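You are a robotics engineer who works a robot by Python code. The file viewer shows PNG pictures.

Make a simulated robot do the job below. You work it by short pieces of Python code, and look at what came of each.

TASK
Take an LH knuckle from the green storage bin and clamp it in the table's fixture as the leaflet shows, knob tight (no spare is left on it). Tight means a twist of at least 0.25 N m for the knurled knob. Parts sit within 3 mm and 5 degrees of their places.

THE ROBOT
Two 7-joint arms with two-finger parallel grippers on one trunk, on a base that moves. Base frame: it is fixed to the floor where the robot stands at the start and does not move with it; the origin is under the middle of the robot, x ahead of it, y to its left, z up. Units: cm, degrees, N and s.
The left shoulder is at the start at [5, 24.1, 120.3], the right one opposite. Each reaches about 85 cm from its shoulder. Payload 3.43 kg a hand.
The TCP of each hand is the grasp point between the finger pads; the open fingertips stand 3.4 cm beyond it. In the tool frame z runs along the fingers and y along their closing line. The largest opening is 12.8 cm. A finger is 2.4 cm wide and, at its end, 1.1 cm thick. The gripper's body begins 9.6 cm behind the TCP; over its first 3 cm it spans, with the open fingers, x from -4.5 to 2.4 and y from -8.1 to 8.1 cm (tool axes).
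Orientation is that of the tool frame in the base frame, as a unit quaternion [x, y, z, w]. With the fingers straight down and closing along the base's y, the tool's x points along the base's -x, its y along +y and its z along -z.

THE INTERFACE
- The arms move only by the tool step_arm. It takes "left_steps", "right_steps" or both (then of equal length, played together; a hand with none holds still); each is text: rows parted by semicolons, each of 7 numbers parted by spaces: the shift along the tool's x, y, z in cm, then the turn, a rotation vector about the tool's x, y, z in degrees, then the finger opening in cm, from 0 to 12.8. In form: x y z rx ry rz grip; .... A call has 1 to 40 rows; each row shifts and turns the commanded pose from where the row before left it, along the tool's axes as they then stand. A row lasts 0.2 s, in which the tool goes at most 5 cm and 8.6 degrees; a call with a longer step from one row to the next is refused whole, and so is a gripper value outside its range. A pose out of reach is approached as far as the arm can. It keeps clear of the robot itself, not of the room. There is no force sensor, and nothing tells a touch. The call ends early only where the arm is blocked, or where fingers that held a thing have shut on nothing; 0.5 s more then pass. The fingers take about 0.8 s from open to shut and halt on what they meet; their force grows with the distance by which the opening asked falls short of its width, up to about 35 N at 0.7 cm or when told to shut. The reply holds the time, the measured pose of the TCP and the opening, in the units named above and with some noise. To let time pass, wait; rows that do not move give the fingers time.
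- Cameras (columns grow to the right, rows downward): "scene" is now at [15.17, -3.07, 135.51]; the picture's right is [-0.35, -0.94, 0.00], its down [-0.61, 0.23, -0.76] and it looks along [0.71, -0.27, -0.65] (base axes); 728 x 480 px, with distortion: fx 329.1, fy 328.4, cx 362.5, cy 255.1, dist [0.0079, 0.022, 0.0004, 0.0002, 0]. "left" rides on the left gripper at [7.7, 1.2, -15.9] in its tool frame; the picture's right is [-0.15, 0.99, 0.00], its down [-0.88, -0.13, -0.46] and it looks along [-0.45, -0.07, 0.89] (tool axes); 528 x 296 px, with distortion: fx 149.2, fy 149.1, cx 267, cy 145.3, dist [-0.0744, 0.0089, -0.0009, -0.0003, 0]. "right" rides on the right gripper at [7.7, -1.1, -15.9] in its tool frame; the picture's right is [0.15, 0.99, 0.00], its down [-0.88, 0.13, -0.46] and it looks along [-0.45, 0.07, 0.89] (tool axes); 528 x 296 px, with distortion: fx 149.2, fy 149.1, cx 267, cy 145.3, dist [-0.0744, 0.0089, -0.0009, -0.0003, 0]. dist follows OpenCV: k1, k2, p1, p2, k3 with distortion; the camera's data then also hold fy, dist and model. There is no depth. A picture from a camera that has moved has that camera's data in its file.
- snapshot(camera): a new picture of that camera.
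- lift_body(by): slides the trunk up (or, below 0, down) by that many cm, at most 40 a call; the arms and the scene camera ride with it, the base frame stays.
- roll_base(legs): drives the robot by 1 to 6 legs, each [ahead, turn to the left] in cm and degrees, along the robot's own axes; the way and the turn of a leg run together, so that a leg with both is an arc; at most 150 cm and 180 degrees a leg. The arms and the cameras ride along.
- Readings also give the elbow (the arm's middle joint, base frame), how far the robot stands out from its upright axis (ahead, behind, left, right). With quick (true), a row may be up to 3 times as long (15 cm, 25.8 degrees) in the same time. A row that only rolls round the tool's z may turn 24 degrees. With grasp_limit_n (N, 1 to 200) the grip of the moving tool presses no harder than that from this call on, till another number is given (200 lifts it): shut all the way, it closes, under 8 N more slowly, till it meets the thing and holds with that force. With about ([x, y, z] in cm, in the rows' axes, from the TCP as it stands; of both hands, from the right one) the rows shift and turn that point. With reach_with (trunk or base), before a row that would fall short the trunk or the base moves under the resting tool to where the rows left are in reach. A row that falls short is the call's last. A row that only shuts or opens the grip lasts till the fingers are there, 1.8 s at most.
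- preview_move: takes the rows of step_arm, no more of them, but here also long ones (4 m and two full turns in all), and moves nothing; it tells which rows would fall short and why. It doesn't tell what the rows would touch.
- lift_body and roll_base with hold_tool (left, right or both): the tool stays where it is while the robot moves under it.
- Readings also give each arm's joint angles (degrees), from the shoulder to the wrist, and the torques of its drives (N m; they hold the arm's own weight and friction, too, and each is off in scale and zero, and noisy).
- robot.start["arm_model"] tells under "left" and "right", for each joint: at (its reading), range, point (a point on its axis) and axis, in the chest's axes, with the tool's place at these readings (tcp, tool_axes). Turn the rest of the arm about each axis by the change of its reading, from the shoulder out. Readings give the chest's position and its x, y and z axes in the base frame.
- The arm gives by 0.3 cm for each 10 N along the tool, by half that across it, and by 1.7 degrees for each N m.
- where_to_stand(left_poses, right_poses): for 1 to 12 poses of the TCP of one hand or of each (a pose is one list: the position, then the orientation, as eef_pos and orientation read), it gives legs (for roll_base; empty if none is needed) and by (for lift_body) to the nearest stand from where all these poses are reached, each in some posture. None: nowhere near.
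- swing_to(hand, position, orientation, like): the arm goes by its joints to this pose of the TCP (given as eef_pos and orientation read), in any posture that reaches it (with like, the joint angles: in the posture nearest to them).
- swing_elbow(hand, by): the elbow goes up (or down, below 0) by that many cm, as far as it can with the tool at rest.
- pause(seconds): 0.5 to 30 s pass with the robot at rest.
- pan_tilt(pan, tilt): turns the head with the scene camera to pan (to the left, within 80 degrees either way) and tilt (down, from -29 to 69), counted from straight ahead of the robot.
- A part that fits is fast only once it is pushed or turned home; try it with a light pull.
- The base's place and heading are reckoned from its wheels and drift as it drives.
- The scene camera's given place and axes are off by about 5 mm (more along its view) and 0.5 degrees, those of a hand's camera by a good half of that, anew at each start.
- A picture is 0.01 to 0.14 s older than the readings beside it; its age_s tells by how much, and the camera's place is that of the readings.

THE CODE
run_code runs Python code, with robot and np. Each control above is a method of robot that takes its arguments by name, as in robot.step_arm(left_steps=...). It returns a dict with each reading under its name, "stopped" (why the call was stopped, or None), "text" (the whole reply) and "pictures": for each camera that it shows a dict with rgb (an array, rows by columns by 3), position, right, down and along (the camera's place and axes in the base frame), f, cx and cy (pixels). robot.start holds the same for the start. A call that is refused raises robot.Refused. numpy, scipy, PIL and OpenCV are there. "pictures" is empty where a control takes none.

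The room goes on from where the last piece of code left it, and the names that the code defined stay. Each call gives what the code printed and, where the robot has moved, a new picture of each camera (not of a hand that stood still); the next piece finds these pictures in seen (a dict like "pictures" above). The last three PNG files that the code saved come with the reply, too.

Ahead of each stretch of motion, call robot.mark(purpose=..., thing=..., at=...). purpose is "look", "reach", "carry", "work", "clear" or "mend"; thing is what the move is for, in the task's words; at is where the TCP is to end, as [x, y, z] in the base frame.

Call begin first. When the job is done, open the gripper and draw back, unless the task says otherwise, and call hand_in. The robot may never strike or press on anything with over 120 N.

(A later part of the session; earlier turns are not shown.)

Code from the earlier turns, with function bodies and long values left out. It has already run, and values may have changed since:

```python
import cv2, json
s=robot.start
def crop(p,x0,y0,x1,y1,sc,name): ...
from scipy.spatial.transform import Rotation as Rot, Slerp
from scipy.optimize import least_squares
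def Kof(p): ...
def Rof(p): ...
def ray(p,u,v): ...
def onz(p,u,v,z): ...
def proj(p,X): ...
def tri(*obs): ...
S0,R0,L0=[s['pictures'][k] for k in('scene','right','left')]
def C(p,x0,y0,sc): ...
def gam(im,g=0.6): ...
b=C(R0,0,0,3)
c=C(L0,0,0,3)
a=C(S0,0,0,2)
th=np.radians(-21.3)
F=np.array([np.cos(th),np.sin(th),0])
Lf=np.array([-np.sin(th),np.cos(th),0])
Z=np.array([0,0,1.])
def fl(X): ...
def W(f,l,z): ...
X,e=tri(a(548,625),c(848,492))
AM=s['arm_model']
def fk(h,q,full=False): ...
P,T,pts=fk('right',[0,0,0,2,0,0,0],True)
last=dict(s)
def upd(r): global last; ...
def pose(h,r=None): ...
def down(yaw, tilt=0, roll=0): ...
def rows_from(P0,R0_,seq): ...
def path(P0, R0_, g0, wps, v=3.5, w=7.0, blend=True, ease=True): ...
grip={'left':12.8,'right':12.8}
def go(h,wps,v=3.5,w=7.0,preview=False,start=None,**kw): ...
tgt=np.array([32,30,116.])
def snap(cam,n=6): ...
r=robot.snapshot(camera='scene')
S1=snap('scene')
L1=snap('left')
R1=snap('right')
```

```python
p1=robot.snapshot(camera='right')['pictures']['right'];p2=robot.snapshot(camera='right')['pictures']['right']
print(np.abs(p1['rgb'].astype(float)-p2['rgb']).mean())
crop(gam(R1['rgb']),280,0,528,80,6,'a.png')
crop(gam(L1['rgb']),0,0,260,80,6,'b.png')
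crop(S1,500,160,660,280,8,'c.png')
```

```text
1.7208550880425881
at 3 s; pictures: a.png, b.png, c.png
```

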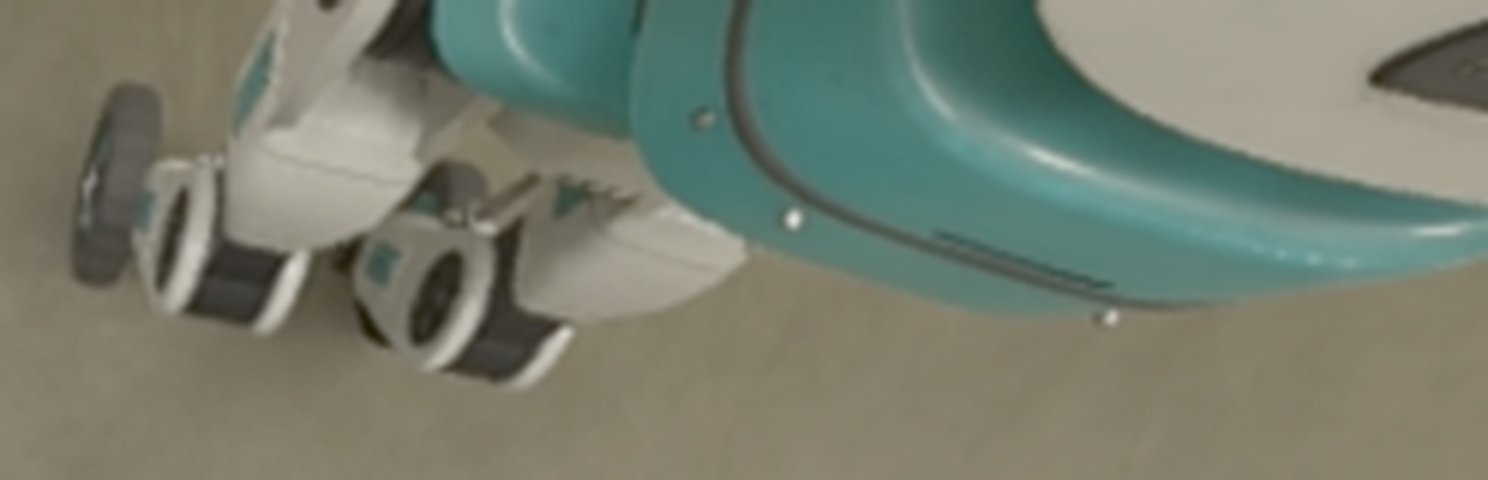

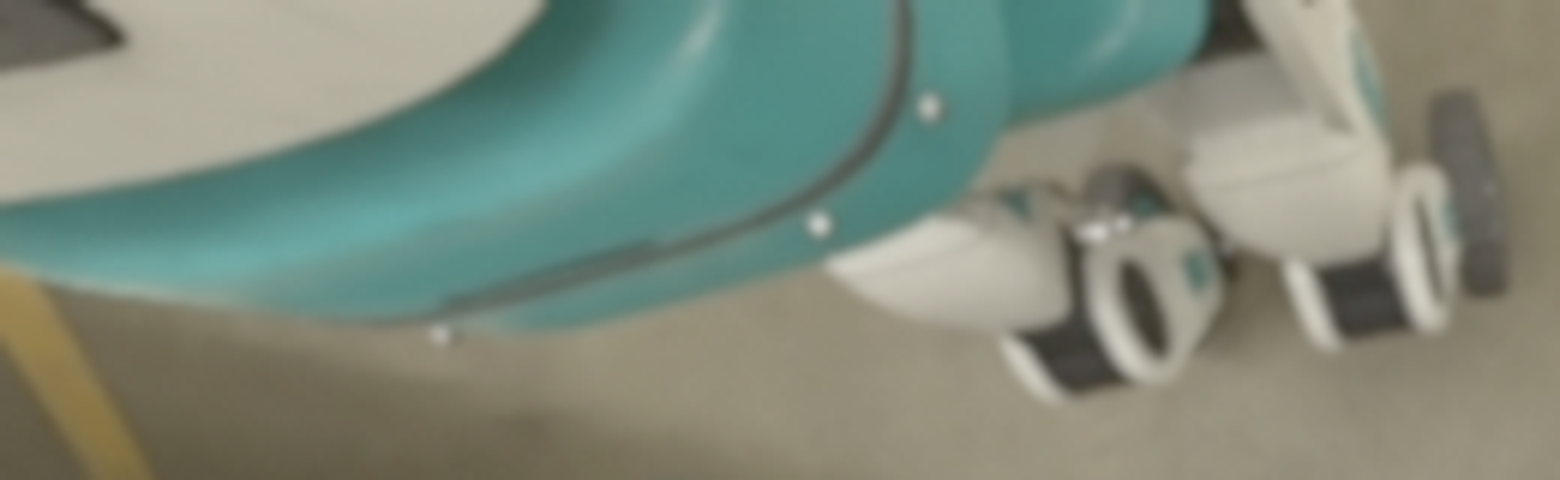

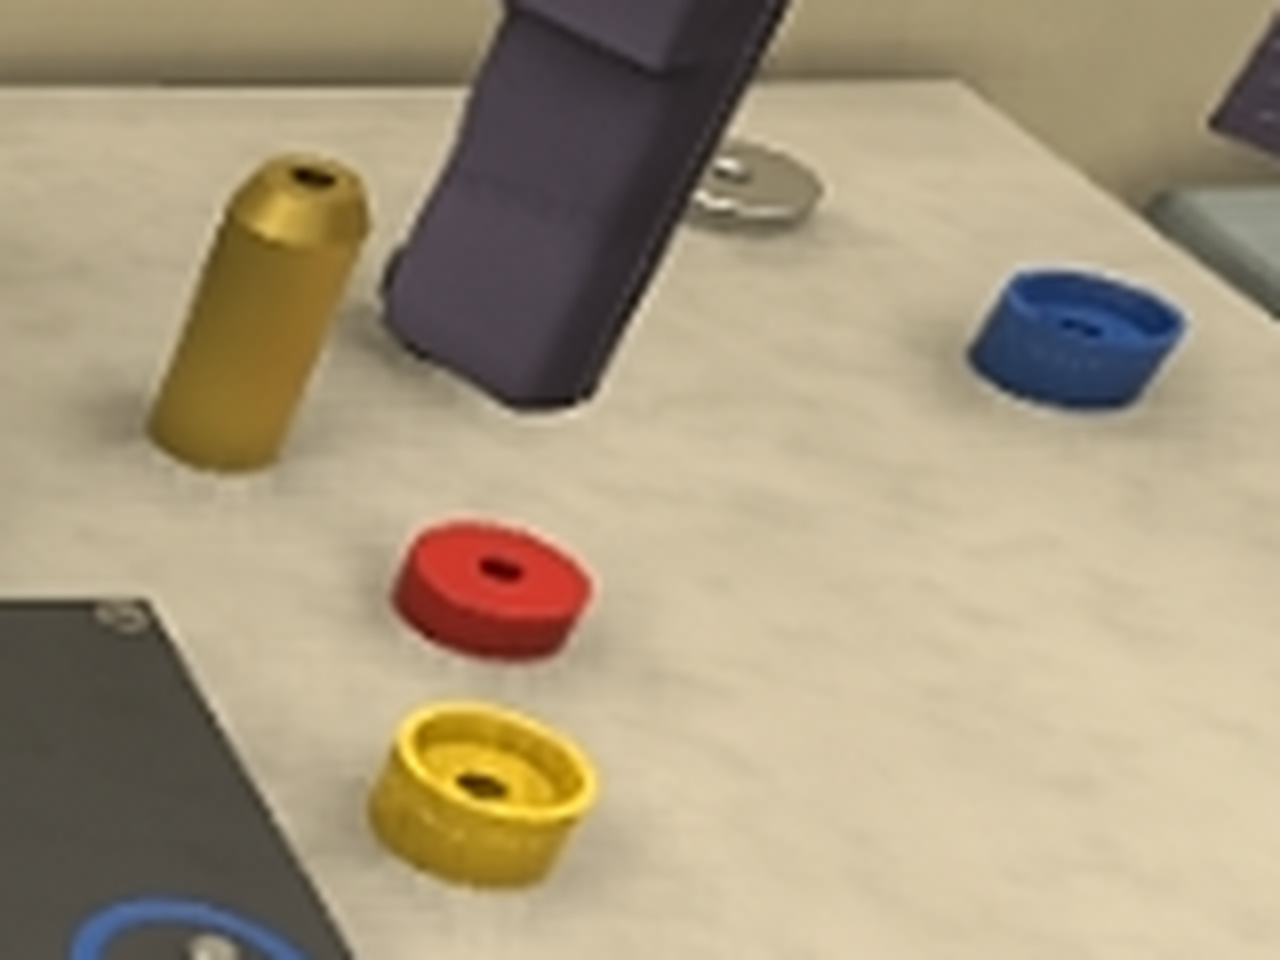

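```python
b=C(R1,280,0,6);c=C(L1,0,0,6)
print('screws',tri(b(793,218),c(441,333)),tri(b(1108,318),c(819,223)))
def mirror(p):
    q=dict(p)
    for k in('position','right','down','along'): q[k]=np.array(p[k])*[1,-1,1]
    return q
cm=C(mirror(L1),0,0,6)
print('side screw',tri(b(703,119),cm(929,106)))
for n,o in dict(chestbot=b(640,160),hip=b(440,60),hipfront=b(600,133),thigh=b(300,245),thighout=b(228,150),chestfront=b(1300,290)).items():
    O,d=ray(*o);print(n,[ (O+d*(y-O[1])/d[1]).round(0).tolist() for y in(-20,-16,-12,-6,0)])
def ik(h,P,R,q0,wq=0.01):
    m=AM[h];lo,hi=np.array(m['range']).T;Rm=R.as_matrix()
    def f(q):
        p,t=fk(h,q);return np.r_[p-P,Rot.from_matrix(t@Rm.T).as_rotvec()*30,wq*(q-q0)/10]
    r=least_squares(f,np.clip(q0,lo+1.1,hi-1.1),bounds=(lo+1,hi-1));return r.x,np.linalg.norm(r.fun[:6])
def tochest(stand,P,R):
    f,l,hd,z=stand;Rz=Rot.from_euler('z',hd-21.3,degrees=True);return Rz.inv().apply(P-W(f,l,z)),Rz.inv()*R
for P in ([108.4,-67,88.4],[95.6,-71.4,88.6]):
  for yaw in (0,):
    print(robot.where_to_stand(right_poses=[[*W(*P),*down(yaw-21.3).as_quat()],[*W(68,-13,100),*down(yaw-21.3).as_quat()]])['text'])
```

```text
screws (array([13.723, -7.67 , 99.752]), [0.1, 0.1]) (array([13.846,  7.776, 99.78 ]), [0.03, 0.03])
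side screw (array([ 11.669, -12.68 ,  99.794]), [0.11, 0.11])
chestbot [[16.0, -20.0, 108.0], [14.0, -16.0, 102.0], [12.0, -12.0, 96.0], [9.0, -6.0, 86.0], [5.0, 0.0, 77.0]]
hip [[9.0, -20.0, 93.0], [6.0, -16.0, 83.0], [2.0, -12.0, 74.0], [-4.0, -6.0, 59.0], [-9.0, 0.0, 45.0]]
hipfront [[15.0, -20.0, 106.0], [13.0, -16.0, 99.0], [10.0, -12.0, 92.0], [6.0, -6.0, 82.0], [3.0, 0.0, 72.0]]
thigh [[14.0, -20.0, 81.0], [12.0, -16.0, 69.0], [9.0, -12.0, 57.0], [5.0, -6.0, 39.0], [1.0, 0.0, 21.0]]
thighout [[5.0, -20.0, 61.0], [0.0, -16.0, 44.0], [-4.0, -12.0, 27.0], [-11.0, -6.0, 3.0], [-18.0, 0.0, -22.0]]
chestfront [[21.0, -20.0, 125.0], [20.0, -16.0, 122.0], [19.0, -12.0, 119.0], [17.0, -6.0, 115.0], [16.0, 0.0, 110.0]]
legs: None
by: None
legs: [[0.0, -80.5], [45.62, 0.0], [0.0, 110.5]]
by: 0.0
at 3 s; pictures: scene
```

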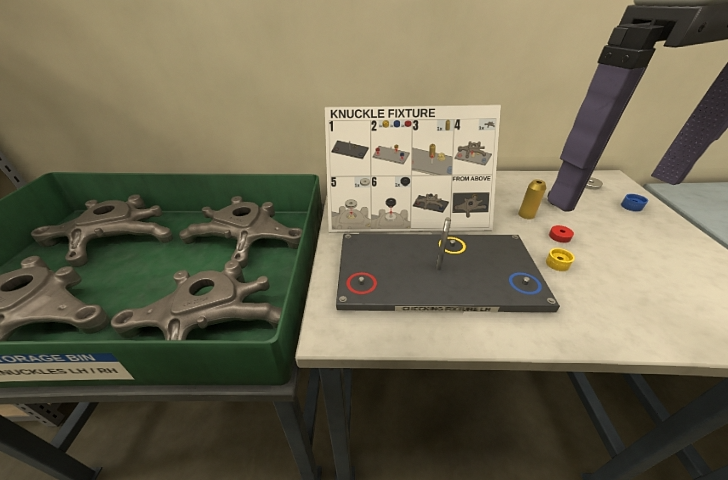

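```python
def tl(yaw,tilt=0):
    # table-frame yaw of the tool's +x (camera side); fingers lean that way by tilt
    return Rot.from_euler('z',yaw-21.3,degrees=True)*Rot.from_euler('y',-tilt,degrees=True)*Rot.from_quat([1,0,0,0])
B=(28.5,-26,27,120.37)
q0=np.array([40,90,20,70,-75,70,0.])
def test(h,name,p,yaw,tilt,off=(-0.7,0,2.8),q0=q0):
    R=tl(yaw,tilt);P=W(*p)-R.apply(off)
    q,e=ik(h,*tochest(B,P,R),q0);print(name,yaw,tilt,q.round(0),round(e,2),'elbow',fk(h,q,True)[2][3].round(0))
for n,p,ys in [('yel',(70.4,-39.7,86),(40,70,100)),('red',(80.8,-45,86),(20,50)),('blue',(95.6,-71.4,86),(-20,10)),('sleeve',(89,-39.6,91),(20,50)),('washer',(108.4,-67,85.3),(-20,0)),('ypin',(76,-17.8,88),(50,80)),('bpin',(63.4,-30,88),(80,110,140)),('rpin',(63.4,3.4,88),(70,100)),('stud',(68,-13,106),(70,100))]:
    for y in ys: test('right',n,p,y,22.7)
test('right','knob',(97.5,-52,86),0,0)
for y in (200,110,20): test('right','knob on',(68,-13,97),y,0)
ql=np.array([100,50,-78,60,-62,100,-100.])
for y in (90,-90,180):
    test('left','kn',(63,37,79),y,0,q0=ql);test('left','kn up',(66,-13,104),y,0,q0=ql);test('left','kn on',(66,-13,90),y,0,q0=ql)
def sim(legs):
    x=np.array([-.09,0.03]);h=21.3
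    for d,t in legs:
        for i in range(100):
            h+=t/200;x=x+d/100*np.array([np.cos(np.radians(h)),np.sin(np.radians(h))]);h+=t/200
    return np.r_[x,h]
mk=lambda v:[[5,v[0]],[v[1],0],[9,v[2]]]
r=least_squares(lambda v:sim(mk(v))-B[:3],[-75,28,80]);legs=np.round(mk(r.x),1).tolist();print(legs)
```

```text
yel 40 22.7 [  30.   96.  -60.  143. -129.   51.   48.] 1.41 elbow [  5. -55.   2.]
yel 70 22.7 [   9.  105.  -42.  138. -107.   35.    5.] 0.0 elbow [  5. -54.   7.]
yel 100 22.7 [  7. 100. -35. 129. -81.  45. -47.] 0.0 elbow [  6. -55.   4.]
red 20 22.7 [   8.   98.  -34.  129. -122.   51.   57.] 0.0 elbow [  6. -55.   3.]
red 50 22.7 [  9. 103. -38. 122. -97.  36.   7.] 0.0 elbow [  6. -55.   6.]
blue -20 22.7 [ -13.   69.   21.   80. -123.   73.   32.] 0.0 elbow [  5. -53. -10.]
blue 10 22.7 [ -15.   68.   27.   72. -109.   71.  -10.] 0.0 elbow [  4. -53. -11.]
sleeve 20 22.7 [  24.   65.  -20.  114. -122.   86.   37.] 0.0 elbow [ 12. -52. -12.]
sleeve 50 22.7 [  22.   70.  -18.  108. -106.   77.   -0.] 0.0 elbow [ 11. -53.  -9.]
washer -20 22.7 [  54.   54.  -27.   34. -134.   69.   17.] 0.0 elbow [ 21. -49.  -9.]
washer 0 22.7 [  56.   56.  -25.   29. -125.   67.  -11.] 0.0 elbow [ 21. -49.  -9.]
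ypin 50 22.7 [  38.   36.  -45.  121. -136.   96.   34.] 0.0 elbow [ 22. -41. -19.]
ypin 80 22.7 [  40.   41.  -43.  115. -120.   88.   -0.] 0.0 elbow [ 22. -43. -18.]
bpin 80 22.7 [  48.   77.  -68.  143. -113.   64.   12.] 2.36 elbow [ 12. -54.  -5.]
bpin 110 22.7 [  15.   68.  -27.  140. -102.   79.  -27.] 0.0 elbow [ 10. -52. -12.]
bpin 140 22.7 [ 26.  60. -33. 130. -94.  92. -58.] 0.0 elbow [ 14. -50. -14.]
rpin 70 22.7 [  52.    2.  -64.   97. -141.   94.   32.] 0.0 elbow [ 30. -23. -18.]
rpin 100 22.7 [  55.    5.  -63.   92. -126.   88.   -2.] 0.0 elbow [ 31. -25. -17.]
stud 70 22.7 [-44. 146.  61. 123. -72.  53.  37.] 0.0 elbow [ 24. -40.  19.]
stud 100 22.7 [ 70.  29. -45. 116. -95. 106.   4.] 0.0 elbow [ 31. -38.  -8.]
knob 0 0 [  51.   53.  -31.   58. -123.   98.   18.] 0.0 elbow [ 21. -48. -11.]
knob on 200 0 [   6.  -12.    6.  127. -163.  114.  171.] 23.76 elbow [ 10. -18. -30.]
knob on 110 0 [  71.   19.  -63.  104. -103.  114.   -5.] 0.0 elbow [ 34. -32.  -9.]
knob on 20 0 [  71.   20.  -62.  103. -104.  114.   84.] 0.0 elbow [ 33. -33.  -9.]
kn 90 0 [  63.   31. -146.    3. -163.  -64. -166.] 18.84 elbow [ 29.  39. -14.]
kn up 90 0 [  93.    2.  -75.  113.  -90.  105. -171.] 13.28 elbow [36. 23.  2.]
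kn on 90 0 [ 131.  -16. -139.  116.  -90.   22. -171.] 9.95 elbow [28. 15. 18.]
kn -90 0 [  77.   37.  -97.   43.  -87.   73. -111.] 0.0 elbow [30. 41. -6.]
kn up -90 0 [107.   3. -91.  88. -73.  90. -32.] 0.0 elbow [35. 24.  9.]
kn on -90 0 [ 88.   3. -95.  91. -92.  85. -29.] 0.0 elbow [36. 24. -1.]
kn 180 0 [  90.   45. -121.   72.  -90.   58. -171.] 7.04 elbow [28. 45. -1.]
kn up 180 0 [ 102.    5.  -85.   91.  -78.   96. -120.] 0.0 elbow [35. 25.  7.]
kn on 180 0 [  89.    5.  -96.   93.  -92.   84. -118.] 0.0 elbow [36. 25. -1.]
[[5.0, -75.9], [27.9, 0.0], [9.0, 81.6]]
at 3 s; pictures: none, as the robot has not moved
```

```python
Rz=Rot.from_euler('z',B[2]-21.3,degrees=True)
robot.mark(purpose='reach',thing='fixture parts on the table',at=(W(B[0],B[1],0)+Rz.apply(pose('right')[0])).round(1).tolist())
r=upd(robot.roll_base(legs=legs));print(r['text'])
S2=snap('scene');L2=snap('left');R2=snap('right')
print(fl(r['chest position']),fl(S2['position']))
crop(S2,0,0,728,480,2,'a.png')
```

```text
t: 11.5
left_eef_pos: [46.16, -4.34, 116.03]
left_orientation: [-0.021, 1.0, 0.001, 0.0]
left_width: 12.8
left_joint angles: [115.0, 68.9, -78.0, 120.8, -62.1, 114.5, -120.9]
left_joint torques: [6.97, -3.49, 4.42, -2.8, 0.13, 0.16, -0.14]
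left_elbow: [29.99, 17.05, 126.17]
right_eef_pos: [51.27, -71.9, 121.69]
right_orientation: [-0.019, 1.0, 0.001, -0.001]
right_width: 12.84
right_joint angles: [-6.2, 120.6, 33.2, 103.8, -53.0, 104.3, -150.5]
right_joint torques: [7.08, 8.33, 5.19, -2.74, 0.0, -0.06, 0.02]
right_elbow: [26.06, -85.79, 136.54]
trunk travel left (down, up): [-37.5, 2.6]
robot x, y, heading: [15.49, -35.85, 2.1]
stands out: [39.0, 28.0, 58.8, 57.5]
chest position: [15.55, -35.8, 120.42]
chest axes: [[0.9992, 0.0399, 0.0], [-0.0399, 0.9992, 0.0001], [0.0, -0.0001, 1.0]]
head pan, tilt: [-20.6, 40.7]
[ 27.492 -27.706 120.42 ] [ 42.57  -24.425 135.53 ]
at 11 s; pictures: scene, right, left, a.png
```

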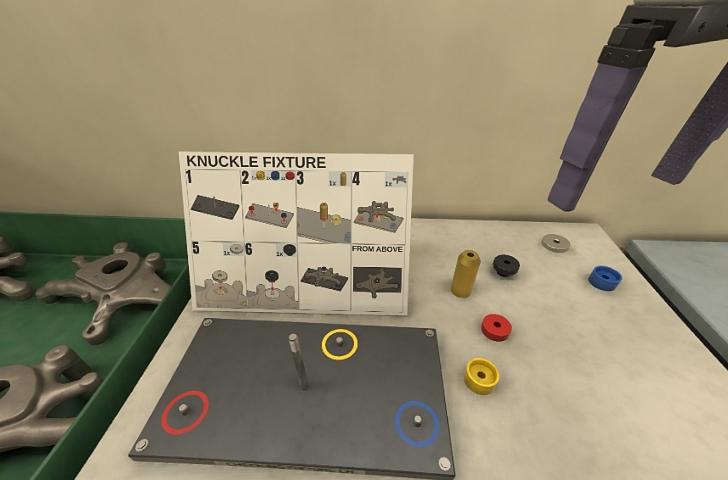

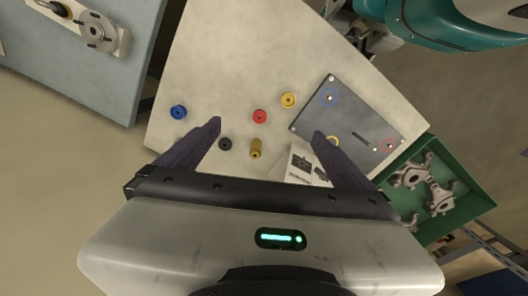

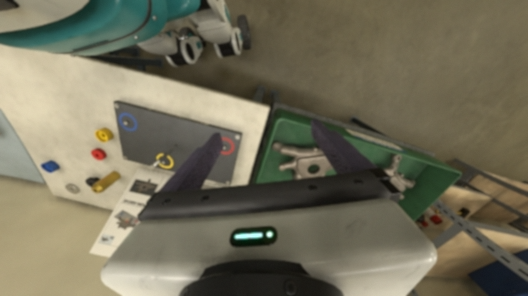

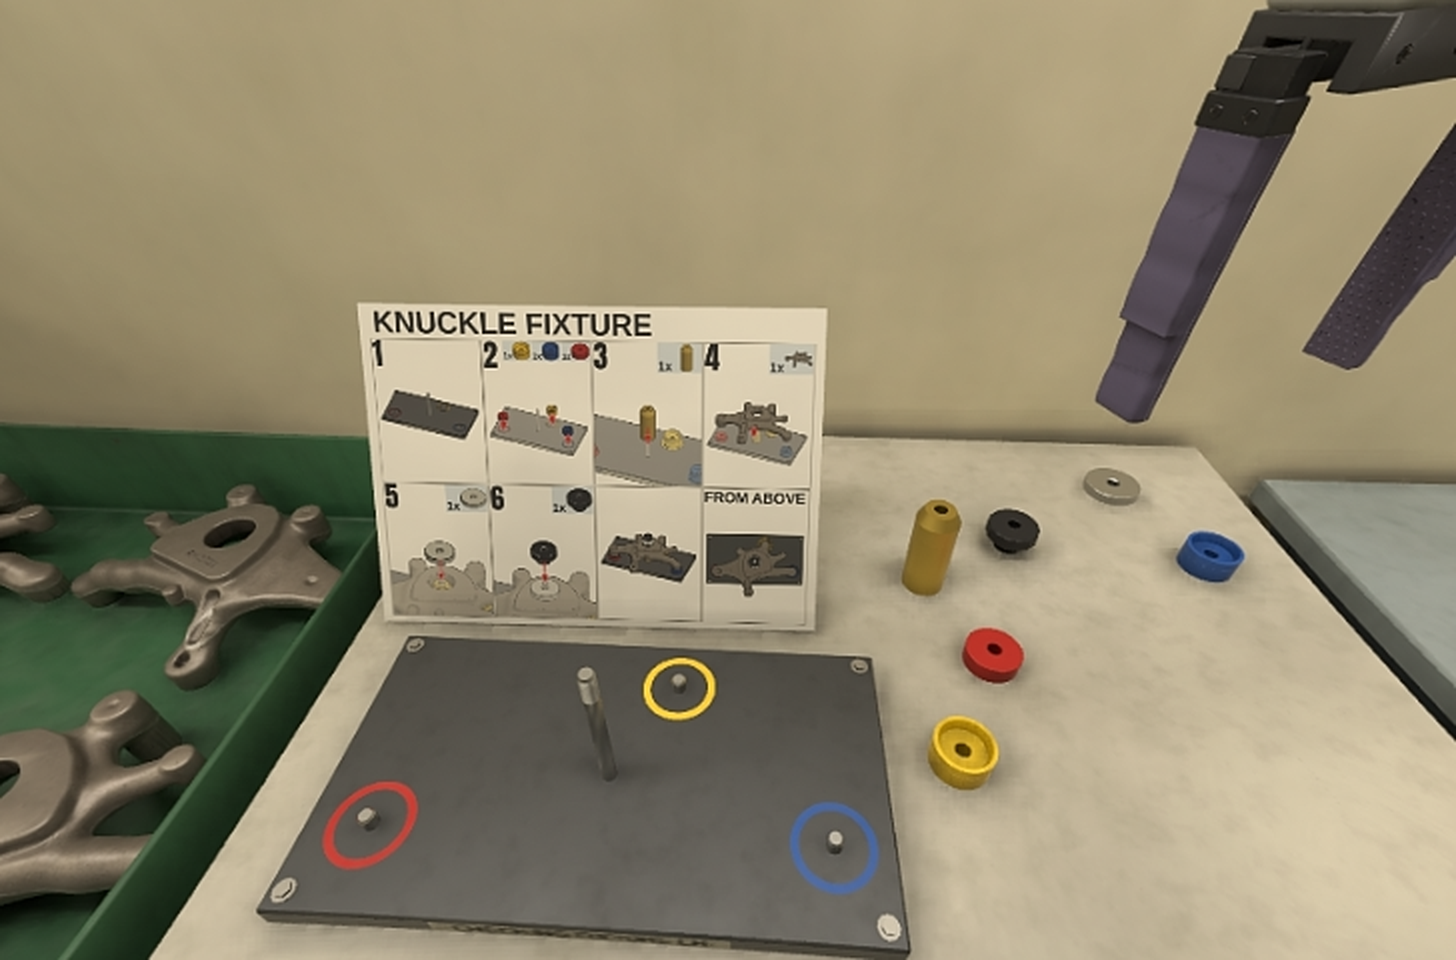

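```python
crop(S2,175,145,420,320,6,'a.png')
crop(S2,435,220,635,405,7,'b.png')
crop(S2,120,310,460,480,4.5,'c.png')
```

```text
at 11 s; pictures: a.png, b.png, c.png
```

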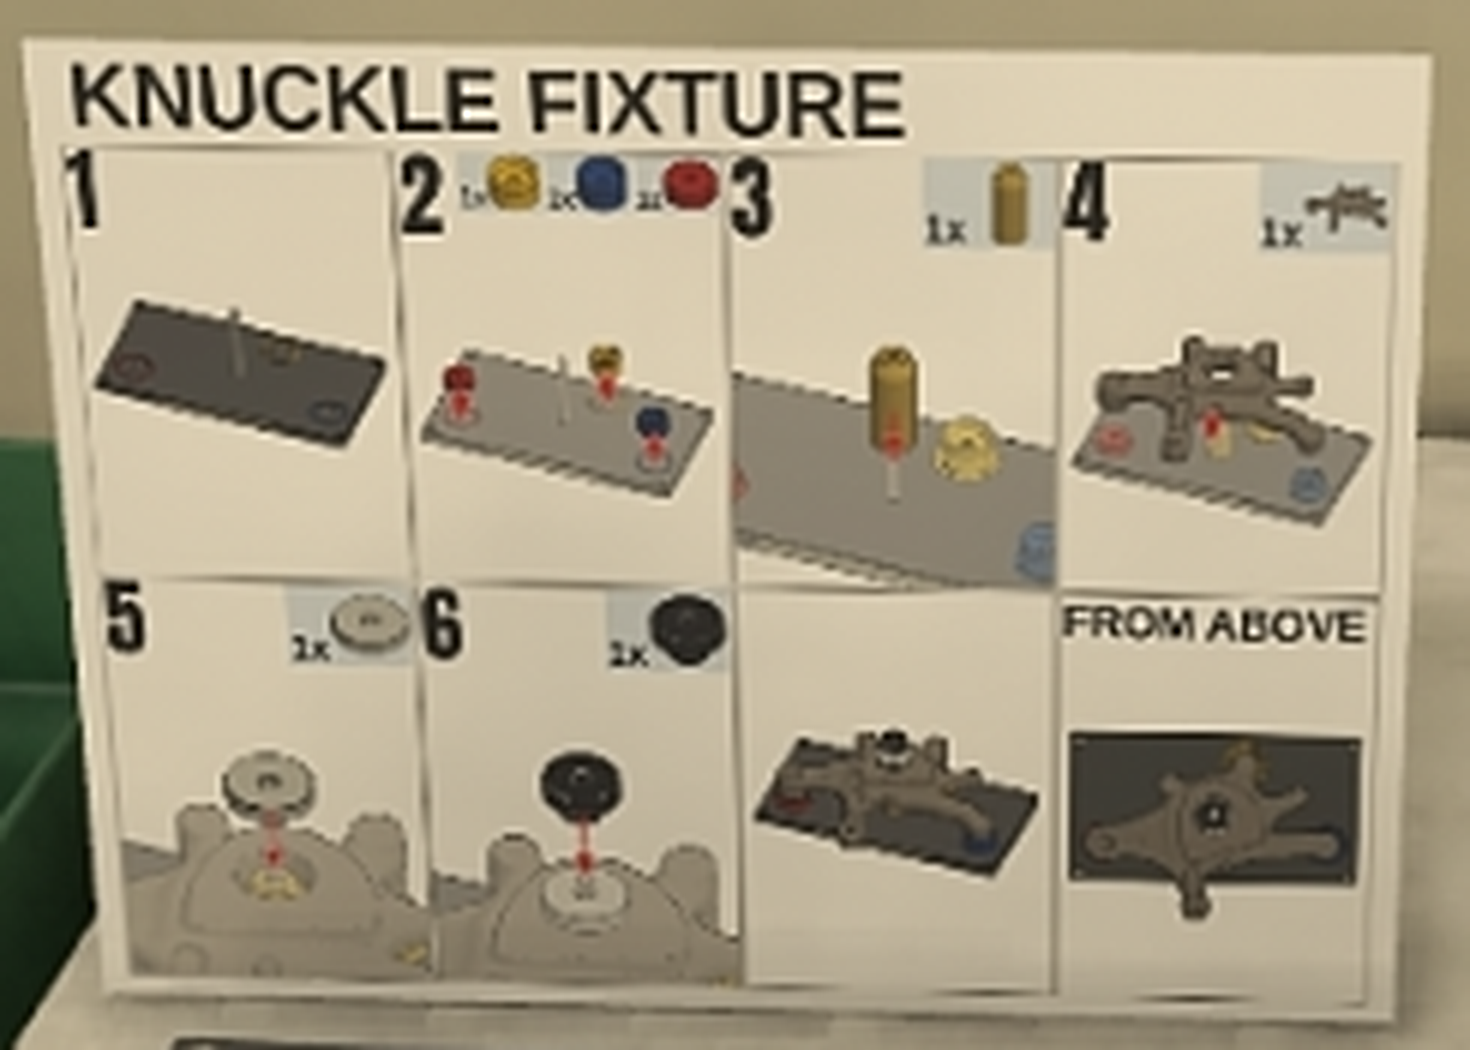

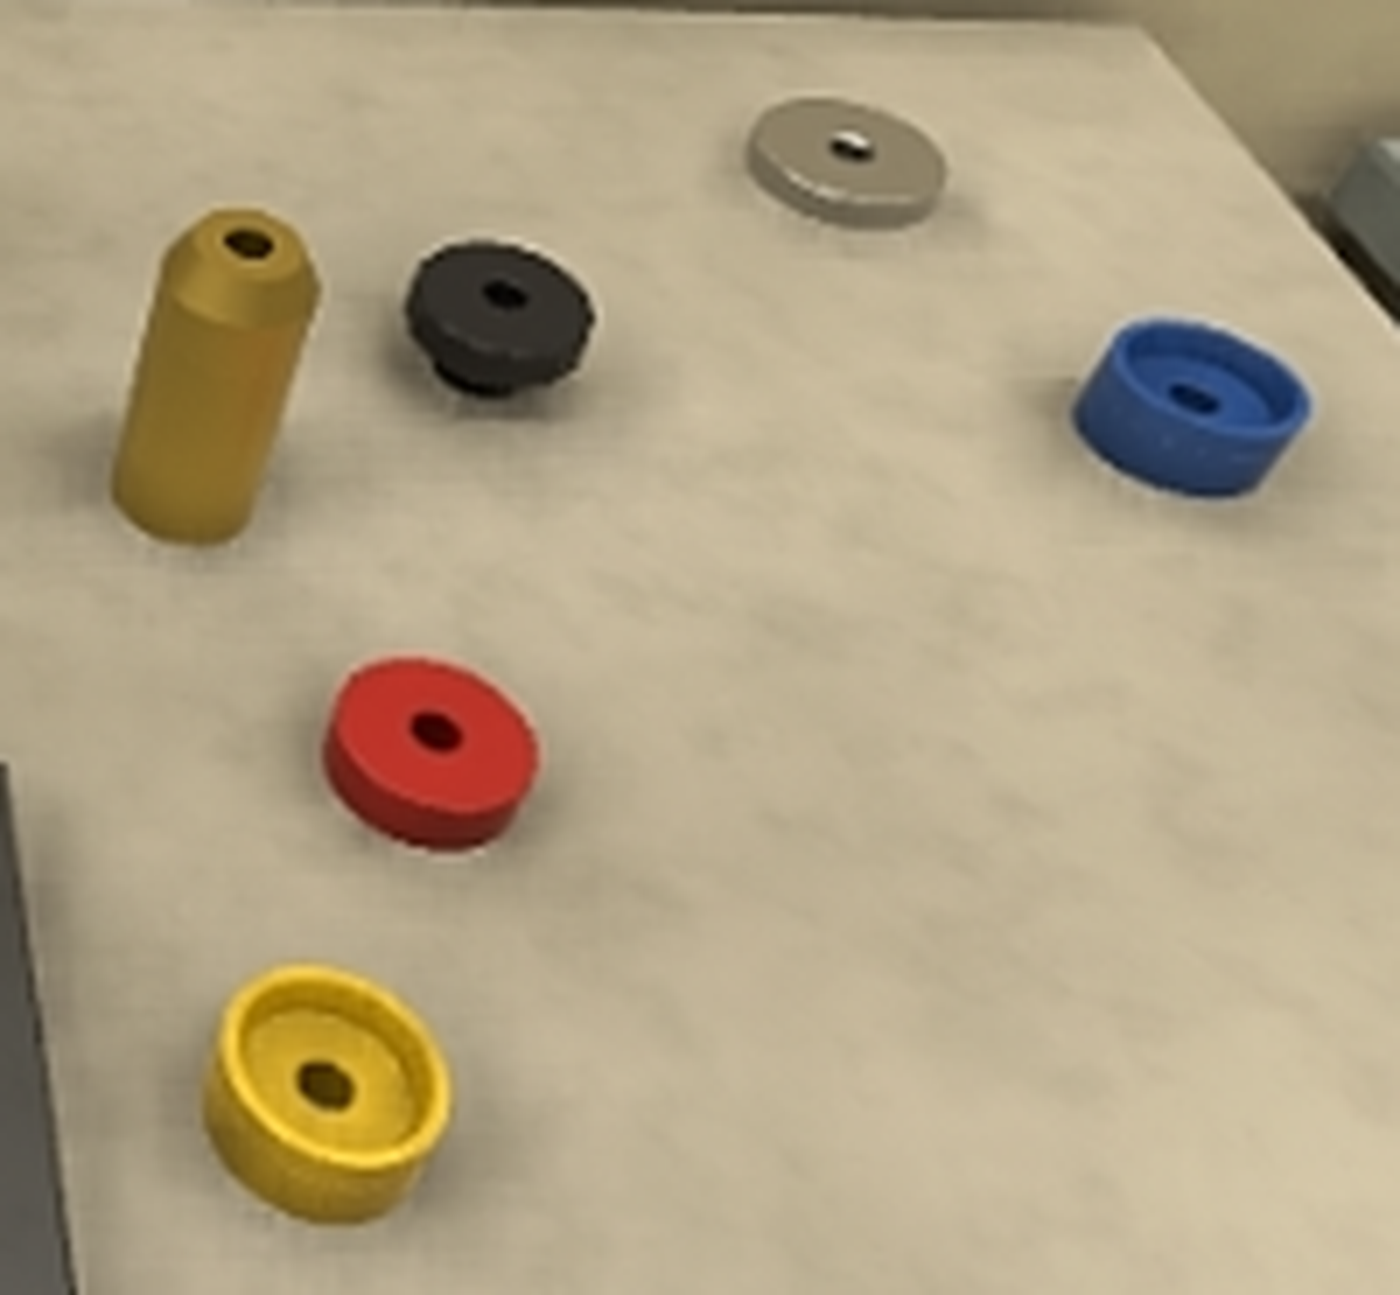

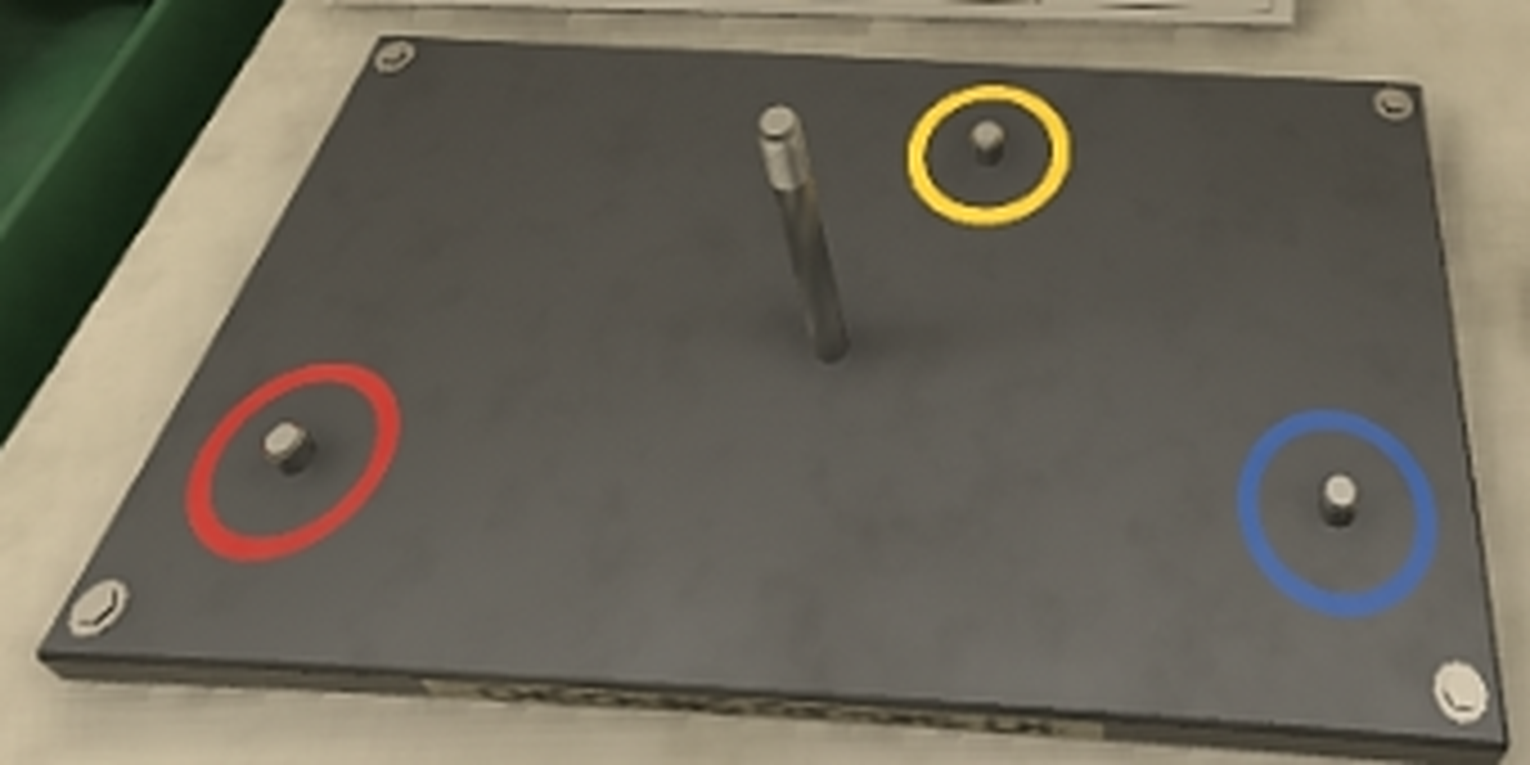

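```python
crop(R2,160,60,420,190,6,'a.png')
crop(L2,30,90,260,210,6,'b.png')
crop(L2,250,110,420,210,8,'c.png')
```

```text
at 11 s; pictures: a.png, b.png, c.png
```

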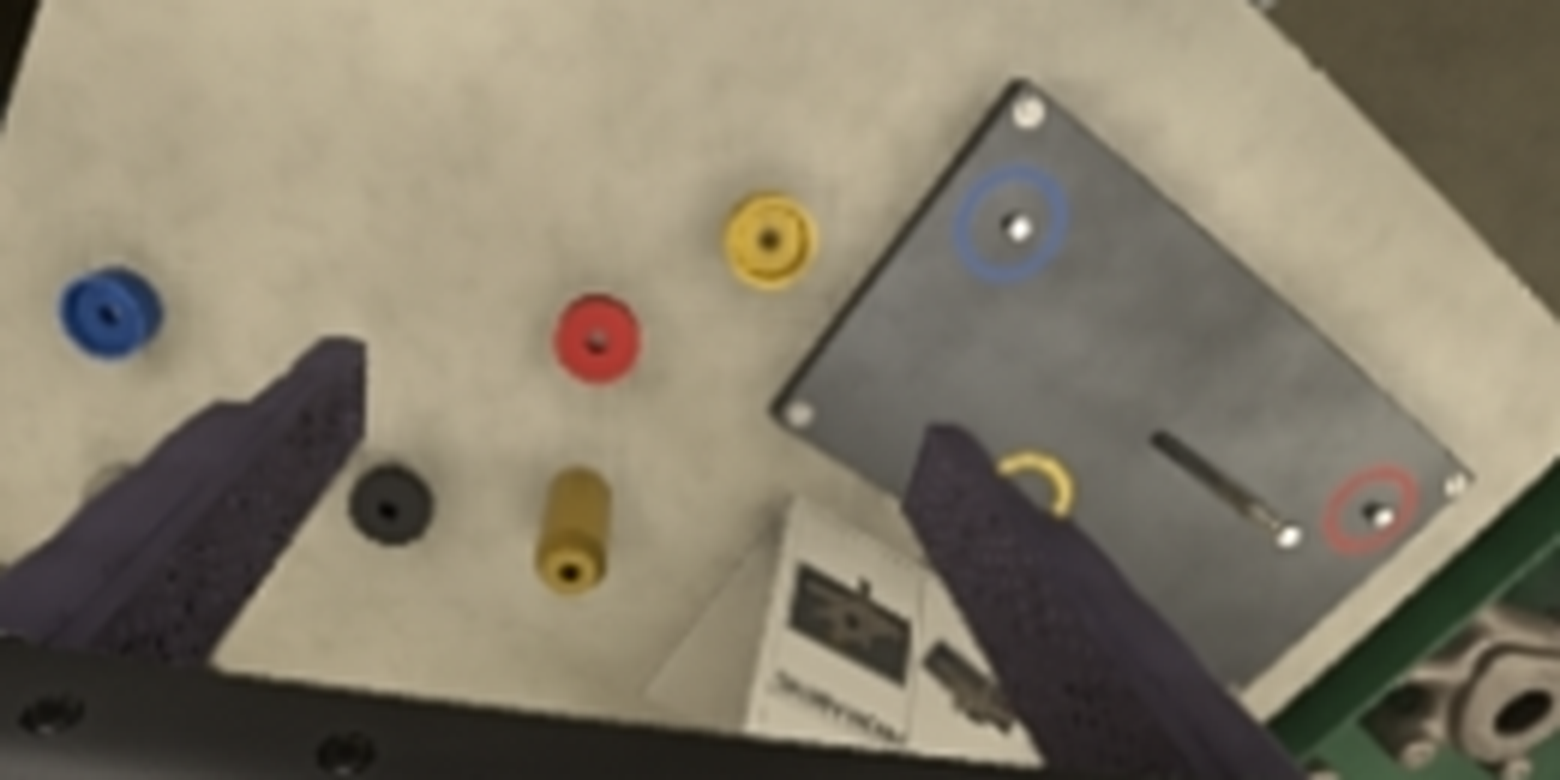

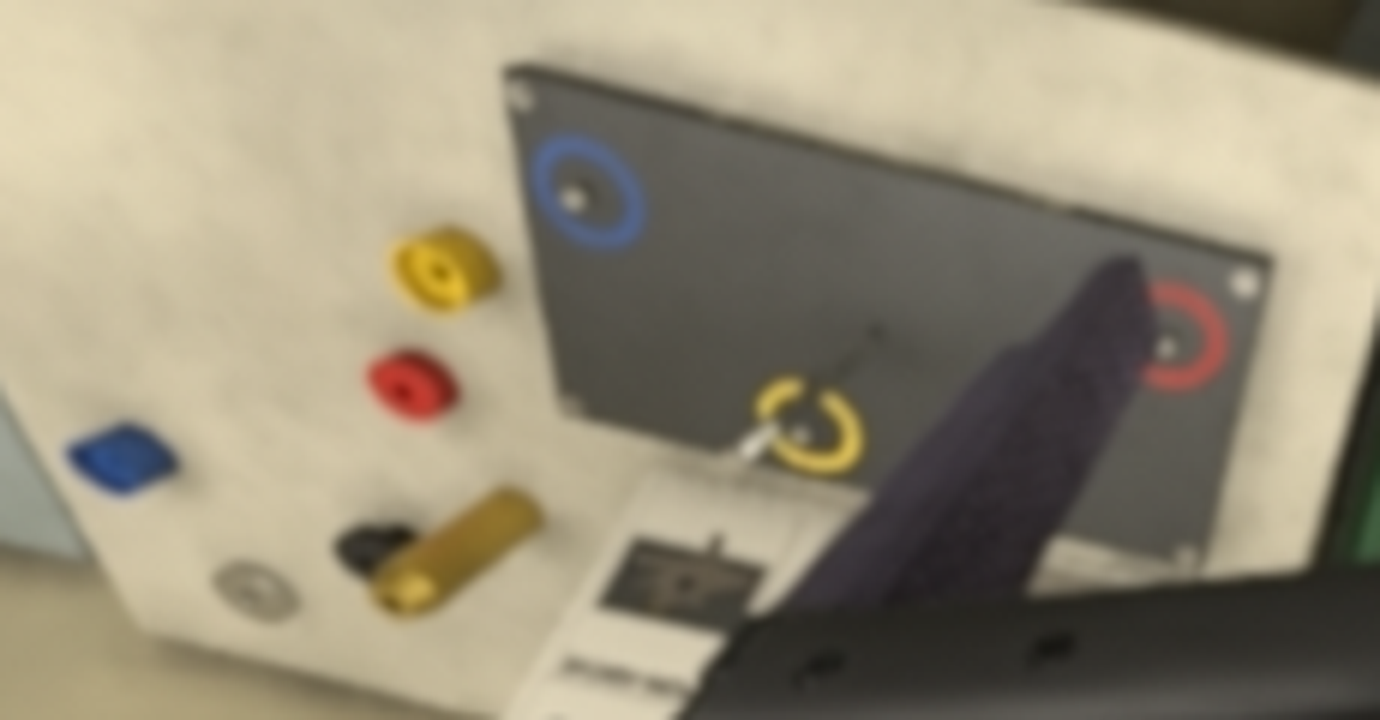

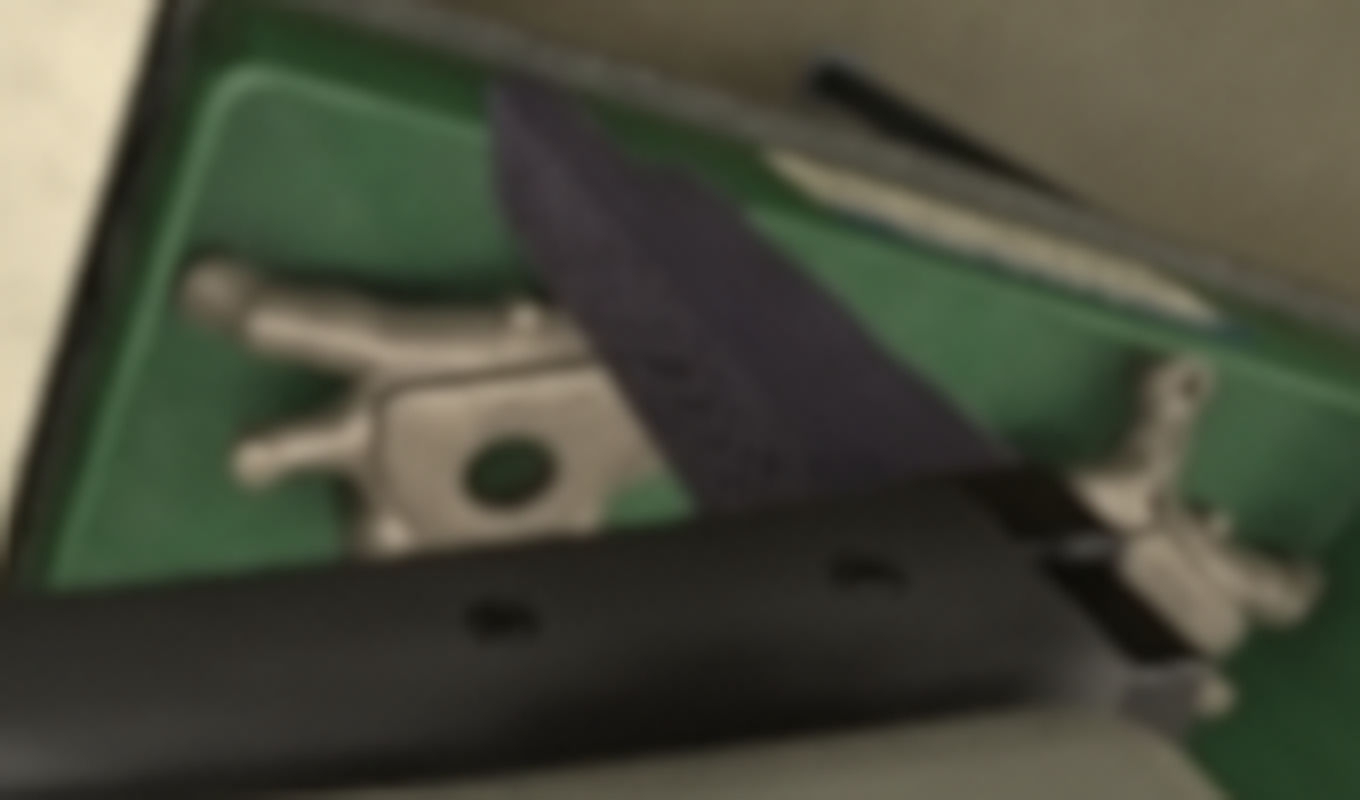

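```python
from scipy.ndimage import map_coordinates, gaussian_filter
for h,ps in (('right',[(R0,s),(R2,last)]),('left',[(L0,s),(L2,last)])):
    for p,r in ps:
        P,R=pose(h,r);print(h,R.inv().apply(p['position']-P),(R.inv()*Rot.from_matrix(Rof(p))).as_rotvec(degrees=True))
def samp(p,X):
    uv=proj(p,X.reshape(-1,3));im=np.asarray(p['rgb']).astype(float)
    return np.stack([map_coordinates(im[...,k],[uv[:,1],uv[:,0]],order=1,mode='constant') for k in range(3)],-1).reshape(X.shape)
def chroma(c,col):
    R,G,Bc=c[...,0],c[...,1],c[...,2]
    return {'r':R-G,'b':Bc-R+8,'y':(R+G)/2-Bc}[col]
def ringfit(p,c0,col,r0=2.8,hw=0.9,verbose=True):
    c=np.array(c0,float);an=np.linspace(0,2*np.pi,90,endpoint=False);U=np.c_[np.cos(an),np.sin(an),0*an];r=r0
    for it in range(6):
        rr=np.linspace(r-hw*(2 if it<2 else 1),r+hw*(1.5 if it<2 else 1),41)
        w=chroma(samp(p,c+U[:,None]*rr[None,:,None]),col);pk=w.max(1);ok=pk>0.72*np.percentile(pk,85)
        w=np.clip(w-0.45*pk[:,None],0,None);rad=(w*rr).sum(1)/(w.sum(1)+1e-9);pts=(c+U*rad[:,None])[ok,:2]
        res=least_squares(lambda v:np.linalg.norm(pts-v[:2],axis=1)-v[2],[*c[:2],r],loss='cauchy',f_scale=0.04);c[:2]=res.x[:2];r=res.x[2]
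    if verbose: print(col,fl(c),round(r,3),ok.sum(),np.median(np.abs(res.fun)).round(3))
    return proj(p,c)[0]
PIC={'S1':(S1,'scene',0),'R1':(R1,'right',0),'L0':(L0,'left',0),'S2':(S2,'scene',1),'R2':(R2,'right',1),'L2':(L2,'left',1)}
OBS=[]
def add(pn,x0,y0,sc,sg=0.25,**k):
    for n,(X,Y) in k.items(): OBS.append((pn,n,x0+X/sc-.5,y0+Y/sc-.5,sg))
add('S1',320,160,4,sFL=(91,555),sFR=(924,562),sBR=(781,307),sBL=(112,305),bpin=(826,476),ypin=(531,326),stud=(511,236))
add('S1',500,160,8,yh=(482,785),rh=(501,569),bh=(1081,327),sh=(313,177),wh=(730,171))
add('S2',120,310,4.5,sFL=(98,607),sFR=(1461,692),sBR=(1393,103),sBL=(393,55),bpin=(1340,490),ypin=(987,134),rpin=(282,438),stud=(777,121))
add('S2',435,220,7,yh=(326,1085),rh=(436,731),bh=(1194,399),sh=(248,242),wh=(851,146),kh=(505,294))
add('R2',160,60,6,sFR=(1028,110),sBR=(799,413),sFL=(1456,485),bpin=(1019,228),rpin=(1383,516),stud=(1289,536),yh=(770,239),rh=(597,339),bh=(108,314),sh=(569,572),kh=(387,510))
add('L2',30,90,6,0.35,sFR=(519,96),sBR=(570,403),sFL=(1243,283),sBL=(1186,556),bpin=(572,198),ypin=(800,434),rpin=(1165,347),yh=(440,271),rh=(404,390),sh=(399,593),wh=(256,591))
add('R1',80,80,5,0.3,sFR=(709,171),sFL=(1170,411),bpin=(721,256),ypin=(805,446),rpin=(1104,442),bh=(138,338),wh=(194,459))
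add('L0',50,110,5,0.35,sFR=(424,149),sFL=(981,262),sBR=(467,361),bpin=(466,219),rpin=(922,311),yh=(363,269),rh=(337,353),sh=(343,513),wh=(223,496))
add('S1',315,95,7,0.4,lTL=(67,86),lTR=(1301,69));add('S2',175,145,6,0.4,lTL=(22,39),lTR=(1432,56))
def addring(pn,col,uv,sg=0.1):
    p=PIC[pn][0];u,v=ringfit(p,onz(p,*uv,86.5),col);OBS.append((pn,col+'ring',u,v,sg))
for pn,d in {'S1':dict(r=(361,283),b=(524.5,283),y=(452,245)),'S2':dict(r=(185,412),b=(417,423),y=(339.5,344)),'R2':dict(b=(328,97),r=(388,144.5)),'L2':dict(b=(127.5,121.5),y=(164.5,160.5)),'R1':dict(b=(225,129.5),y=(240.7,167.5),r=(300,166.3)),'L0':dict(b=(145,152),r=(234.7,169.7))}.items():
    print(pn)
    for col,uv in d.items(): addring(pn,col,uv)
CAMS=['scene','right','left']
def corr(p,e,drift=None,nz=None):
    q=dict(p);R=Rof(p);U,_,Vt=np.linalg.svd(R);R=U@Vt
    P=np.array(p['position'],float)+R@e[:3];R=R@cv2.Rodrigues(np.radians(e[3:6]))[0]
    if nz is not None: P=P+nz[:3];R=cv2.Rodrigues(np.radians(nz[3:6]))[0]@R
    if drift is not None:
        D=cv2.Rodrigues(np.array([0,0,np.radians(drift[2])]))[0];P=D@P+[drift[0],drift[1],0];R=D@R
    q['position']=P;q['right'],q['down'],q['along']=R.T;return q
PT={};CE={c:np.zeros(6) for c in CAMS};DR=np.zeros(3);NZ={};CP={}
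EXTRA=[]
def ba(verbose=True):
    global DR
    names=sorted({o[1] for o in OBS});pn=list(PIC)
    for n in names:
        if n not in PT: PT[n]=tri(*[(PIC[o[0]][0],o[2],o[3]) for o in OBS if o[1]==n])[0]
    x0=np.r_[np.concatenate([CE[c] for c in CAMS]),DR,np.concatenate([NZ.get(k,np.zeros(6)) for k in pn]),np.concatenate([PT[n] for n in names])]
    byp={k:[o for o in OBS if o[0]==k] for k in pn}
    def un(x):
        ce={c:x[6*i:6*i+6] for i,c in enumerate(CAMS)};dr=x[18:21];nz={k:x[21+6*i:27+6*i] for i,k in enumerate(pn)};o=21+6*len(pn)
        return ce,dr,nz,{n:x[o+3*i:o+3*i+3] for i,n in enumerate(names)}
    def f(x):
        ce,dr,nz,pt=un(x);res=[]
        for k in pn:
            if not byp[k]: continue
            p,c,st=PIC[k];q=corr(p,ce[c],dr if st==0 else None,nz[k]);A=np.array([o[2:] for o in byp[k]])
            res.append(((proj(q,[pt[o[1]] for o in byp[k]])-A[:,:2])/A[:,2:]).ravel())
        res+= [ce['scene']/[.4,.4,.7,.4,.4,.4],ce['right']/[.22,.22,.35,.3,.3,.3],ce['left']/[.22,.22,.35,.3,.3,.3],dr/[2,2,3]]
        for k in pn: res.append(nz[k]/[.03,.03,.03,.04,.04,.04])
        for c in 'rby': res.append((pt[c+'ring'][:2]-pt[c+'pin'][:2])/.02)
        z=lambda n:pt[n][2]
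        res.append(np.array([z('rring')-z('bring'),z('yring')-z('bring'),z('sFL')-z('sFR'),z('sBL')-z('sFR'),z('sBR')-z('sFR'),z('rpin')-z('bpin'),z('ypin')-z('bpin')])/.02)
        for e in EXTRA: res.append(np.ravel(e(ce,nz,pt)))
        return np.concatenate(res)
    r=least_squares(f,x0,loss='soft_l1',f_scale=2);ce,DR,nz,pt=un(r.x);CE.update(ce);NZ.update(nz);PT.update(pt)
    sce,_,_,spt=un(np.sqrt(np.diag(np.linalg.pinv(r.jac.T@r.jac))))
    for k in pn: p,c,st=PIC[k];CP[k]=corr(p,CE[c],DR if st==0 else None,NZ[k])
    if verbose:
        print('rms',np.sqrt(np.mean(r.fun**2)),'drift',DR)
        for c in CAMS: print(c,CE[c],sce[c])
        for n in names: print(n,fl(PT[n]),spt[n])
        for o in OBS:
            e=proj(CP[o[0]],PT[o[1]])[0]-o[2:4]
            if np.abs(e).max()>2.5*o[4]: print('  out',o[:2],e)
ba()
```

```text
right [  7.658  -1.125 -15.95 ] [-22.171 -19.121  79.877]
right [  7.696  -1.017 -15.847] [-22.32  -19.413  79.855]
left [  7.832   1.32  -15.904] [-20.094 -23.347  96.377]
left [  7.796   1.23  -15.828] [-19.937 -23.354  96.456]
S1
r [63.501  3.508 86.5  ] 2.787 90 0.006
b [ 63.907 -30.396  86.5  ] 2.808 78 0.007
y [ 76.336 -17.741  86.5  ] 2.808 53 0.011
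S2
r [63.164  2.644 86.5  ] 2.792 90 0.003
b [ 63.173 -31.082  86.5  ] 2.809 90 0.004
y [ 75.743 -18.631  86.5  ] 2.794 90 0.004
R2
b [ 63.157 -30.83   86.5  ] 2.761 90 0.009
r [63.355  2.713 86.5  ] 2.737 90 0.015
L2
b [ 63.093 -30.889  86.5  ] 2.721 87 0.016
y [ 75.739 -18.704  86.5  ] 2.724 64 0.017
R1
b [ 63.517 -30.258  86.5  ] 2.751 60 0.009
y [ 76.016 -17.801  86.5  ] 2.716 90 0.018
r [63.315  3.377 86.5  ] 2.718 90 0.011
L0
b [ 63.598 -30.095  86.5  ] 2.698 76 0.022
r [63.642  3.478 86.5  ] 2.719 86 0.015
rms 0.6771271805163348 drift [-0.178 -0.329 -0.5  ]
scene [ 0.093 -0.222  0.319 -0.032 -0.073  0.281] [0.178 0.2   0.24  0.124 0.114 0.103]
right [-0.116  0.062  0.073 -0.245  0.196 -0.072] [0.177 0.183 0.246 0.164 0.089 0.123]
left [ 0.135 -0.162 -0.116 -0.183 -0.161 -0.403] [0.178 0.189 0.249 0.153 0.143 0.124]
bh [ 94.942 -72.163  86.78 ] [0.272 0.298 0.317]
bpin [ 63.325 -30.895  88.016] [0.214 0.169 0.263]
bring [ 63.313 -30.902  86.884] [0.214 0.168 0.263]
kh [ 97.267 -52.566  88.013] [0.279 0.247 0.329]
lTL [ 98.27   11.4   111.125] [0.37  0.223 0.276]
lTR [ 98.581 -30.46  111.279] [0.391 0.279 0.286]
rh [ 81.405 -46.798  86.685] [0.238 0.202 0.287]
rpin [63.434  2.598 88.019] [0.23  0.188 0.263]
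rring [63.431  2.592 86.878] [0.23  0.187 0.264]
sBL [79.182  5.987 87.036] [0.262 0.199 0.266]
sBR [ 78.686 -34.266  87.039] [0.231 0.184 0.266]
sFL [58.896  6.232 87.036] [0.231 0.193 0.265]
sFR [ 58.388 -34.037  87.036] [0.214 0.171 0.265]
sh [ 91.39  -42.291  94.69 ] [0.246 0.205 0.276]
stud [ 67.85  -13.95   99.741] [0.218 0.173 0.253]
wh [107.874 -67.661  85.924] [0.373 0.418 0.374]
yh [ 71.247 -41.698  86.722] [0.224 0.184 0.278]
ypin [ 75.805 -18.583  88.008] [0.23  0.176 0.263]
yring [ 75.809 -18.589  86.888] [0.229 0.175 0.264]
  out ('L2', 'sh') [-0.637  1.138]
  out ('R1', 'sFL') [-0.006  0.757]
at 11 s; pictures: none, as the robot has not moved
```

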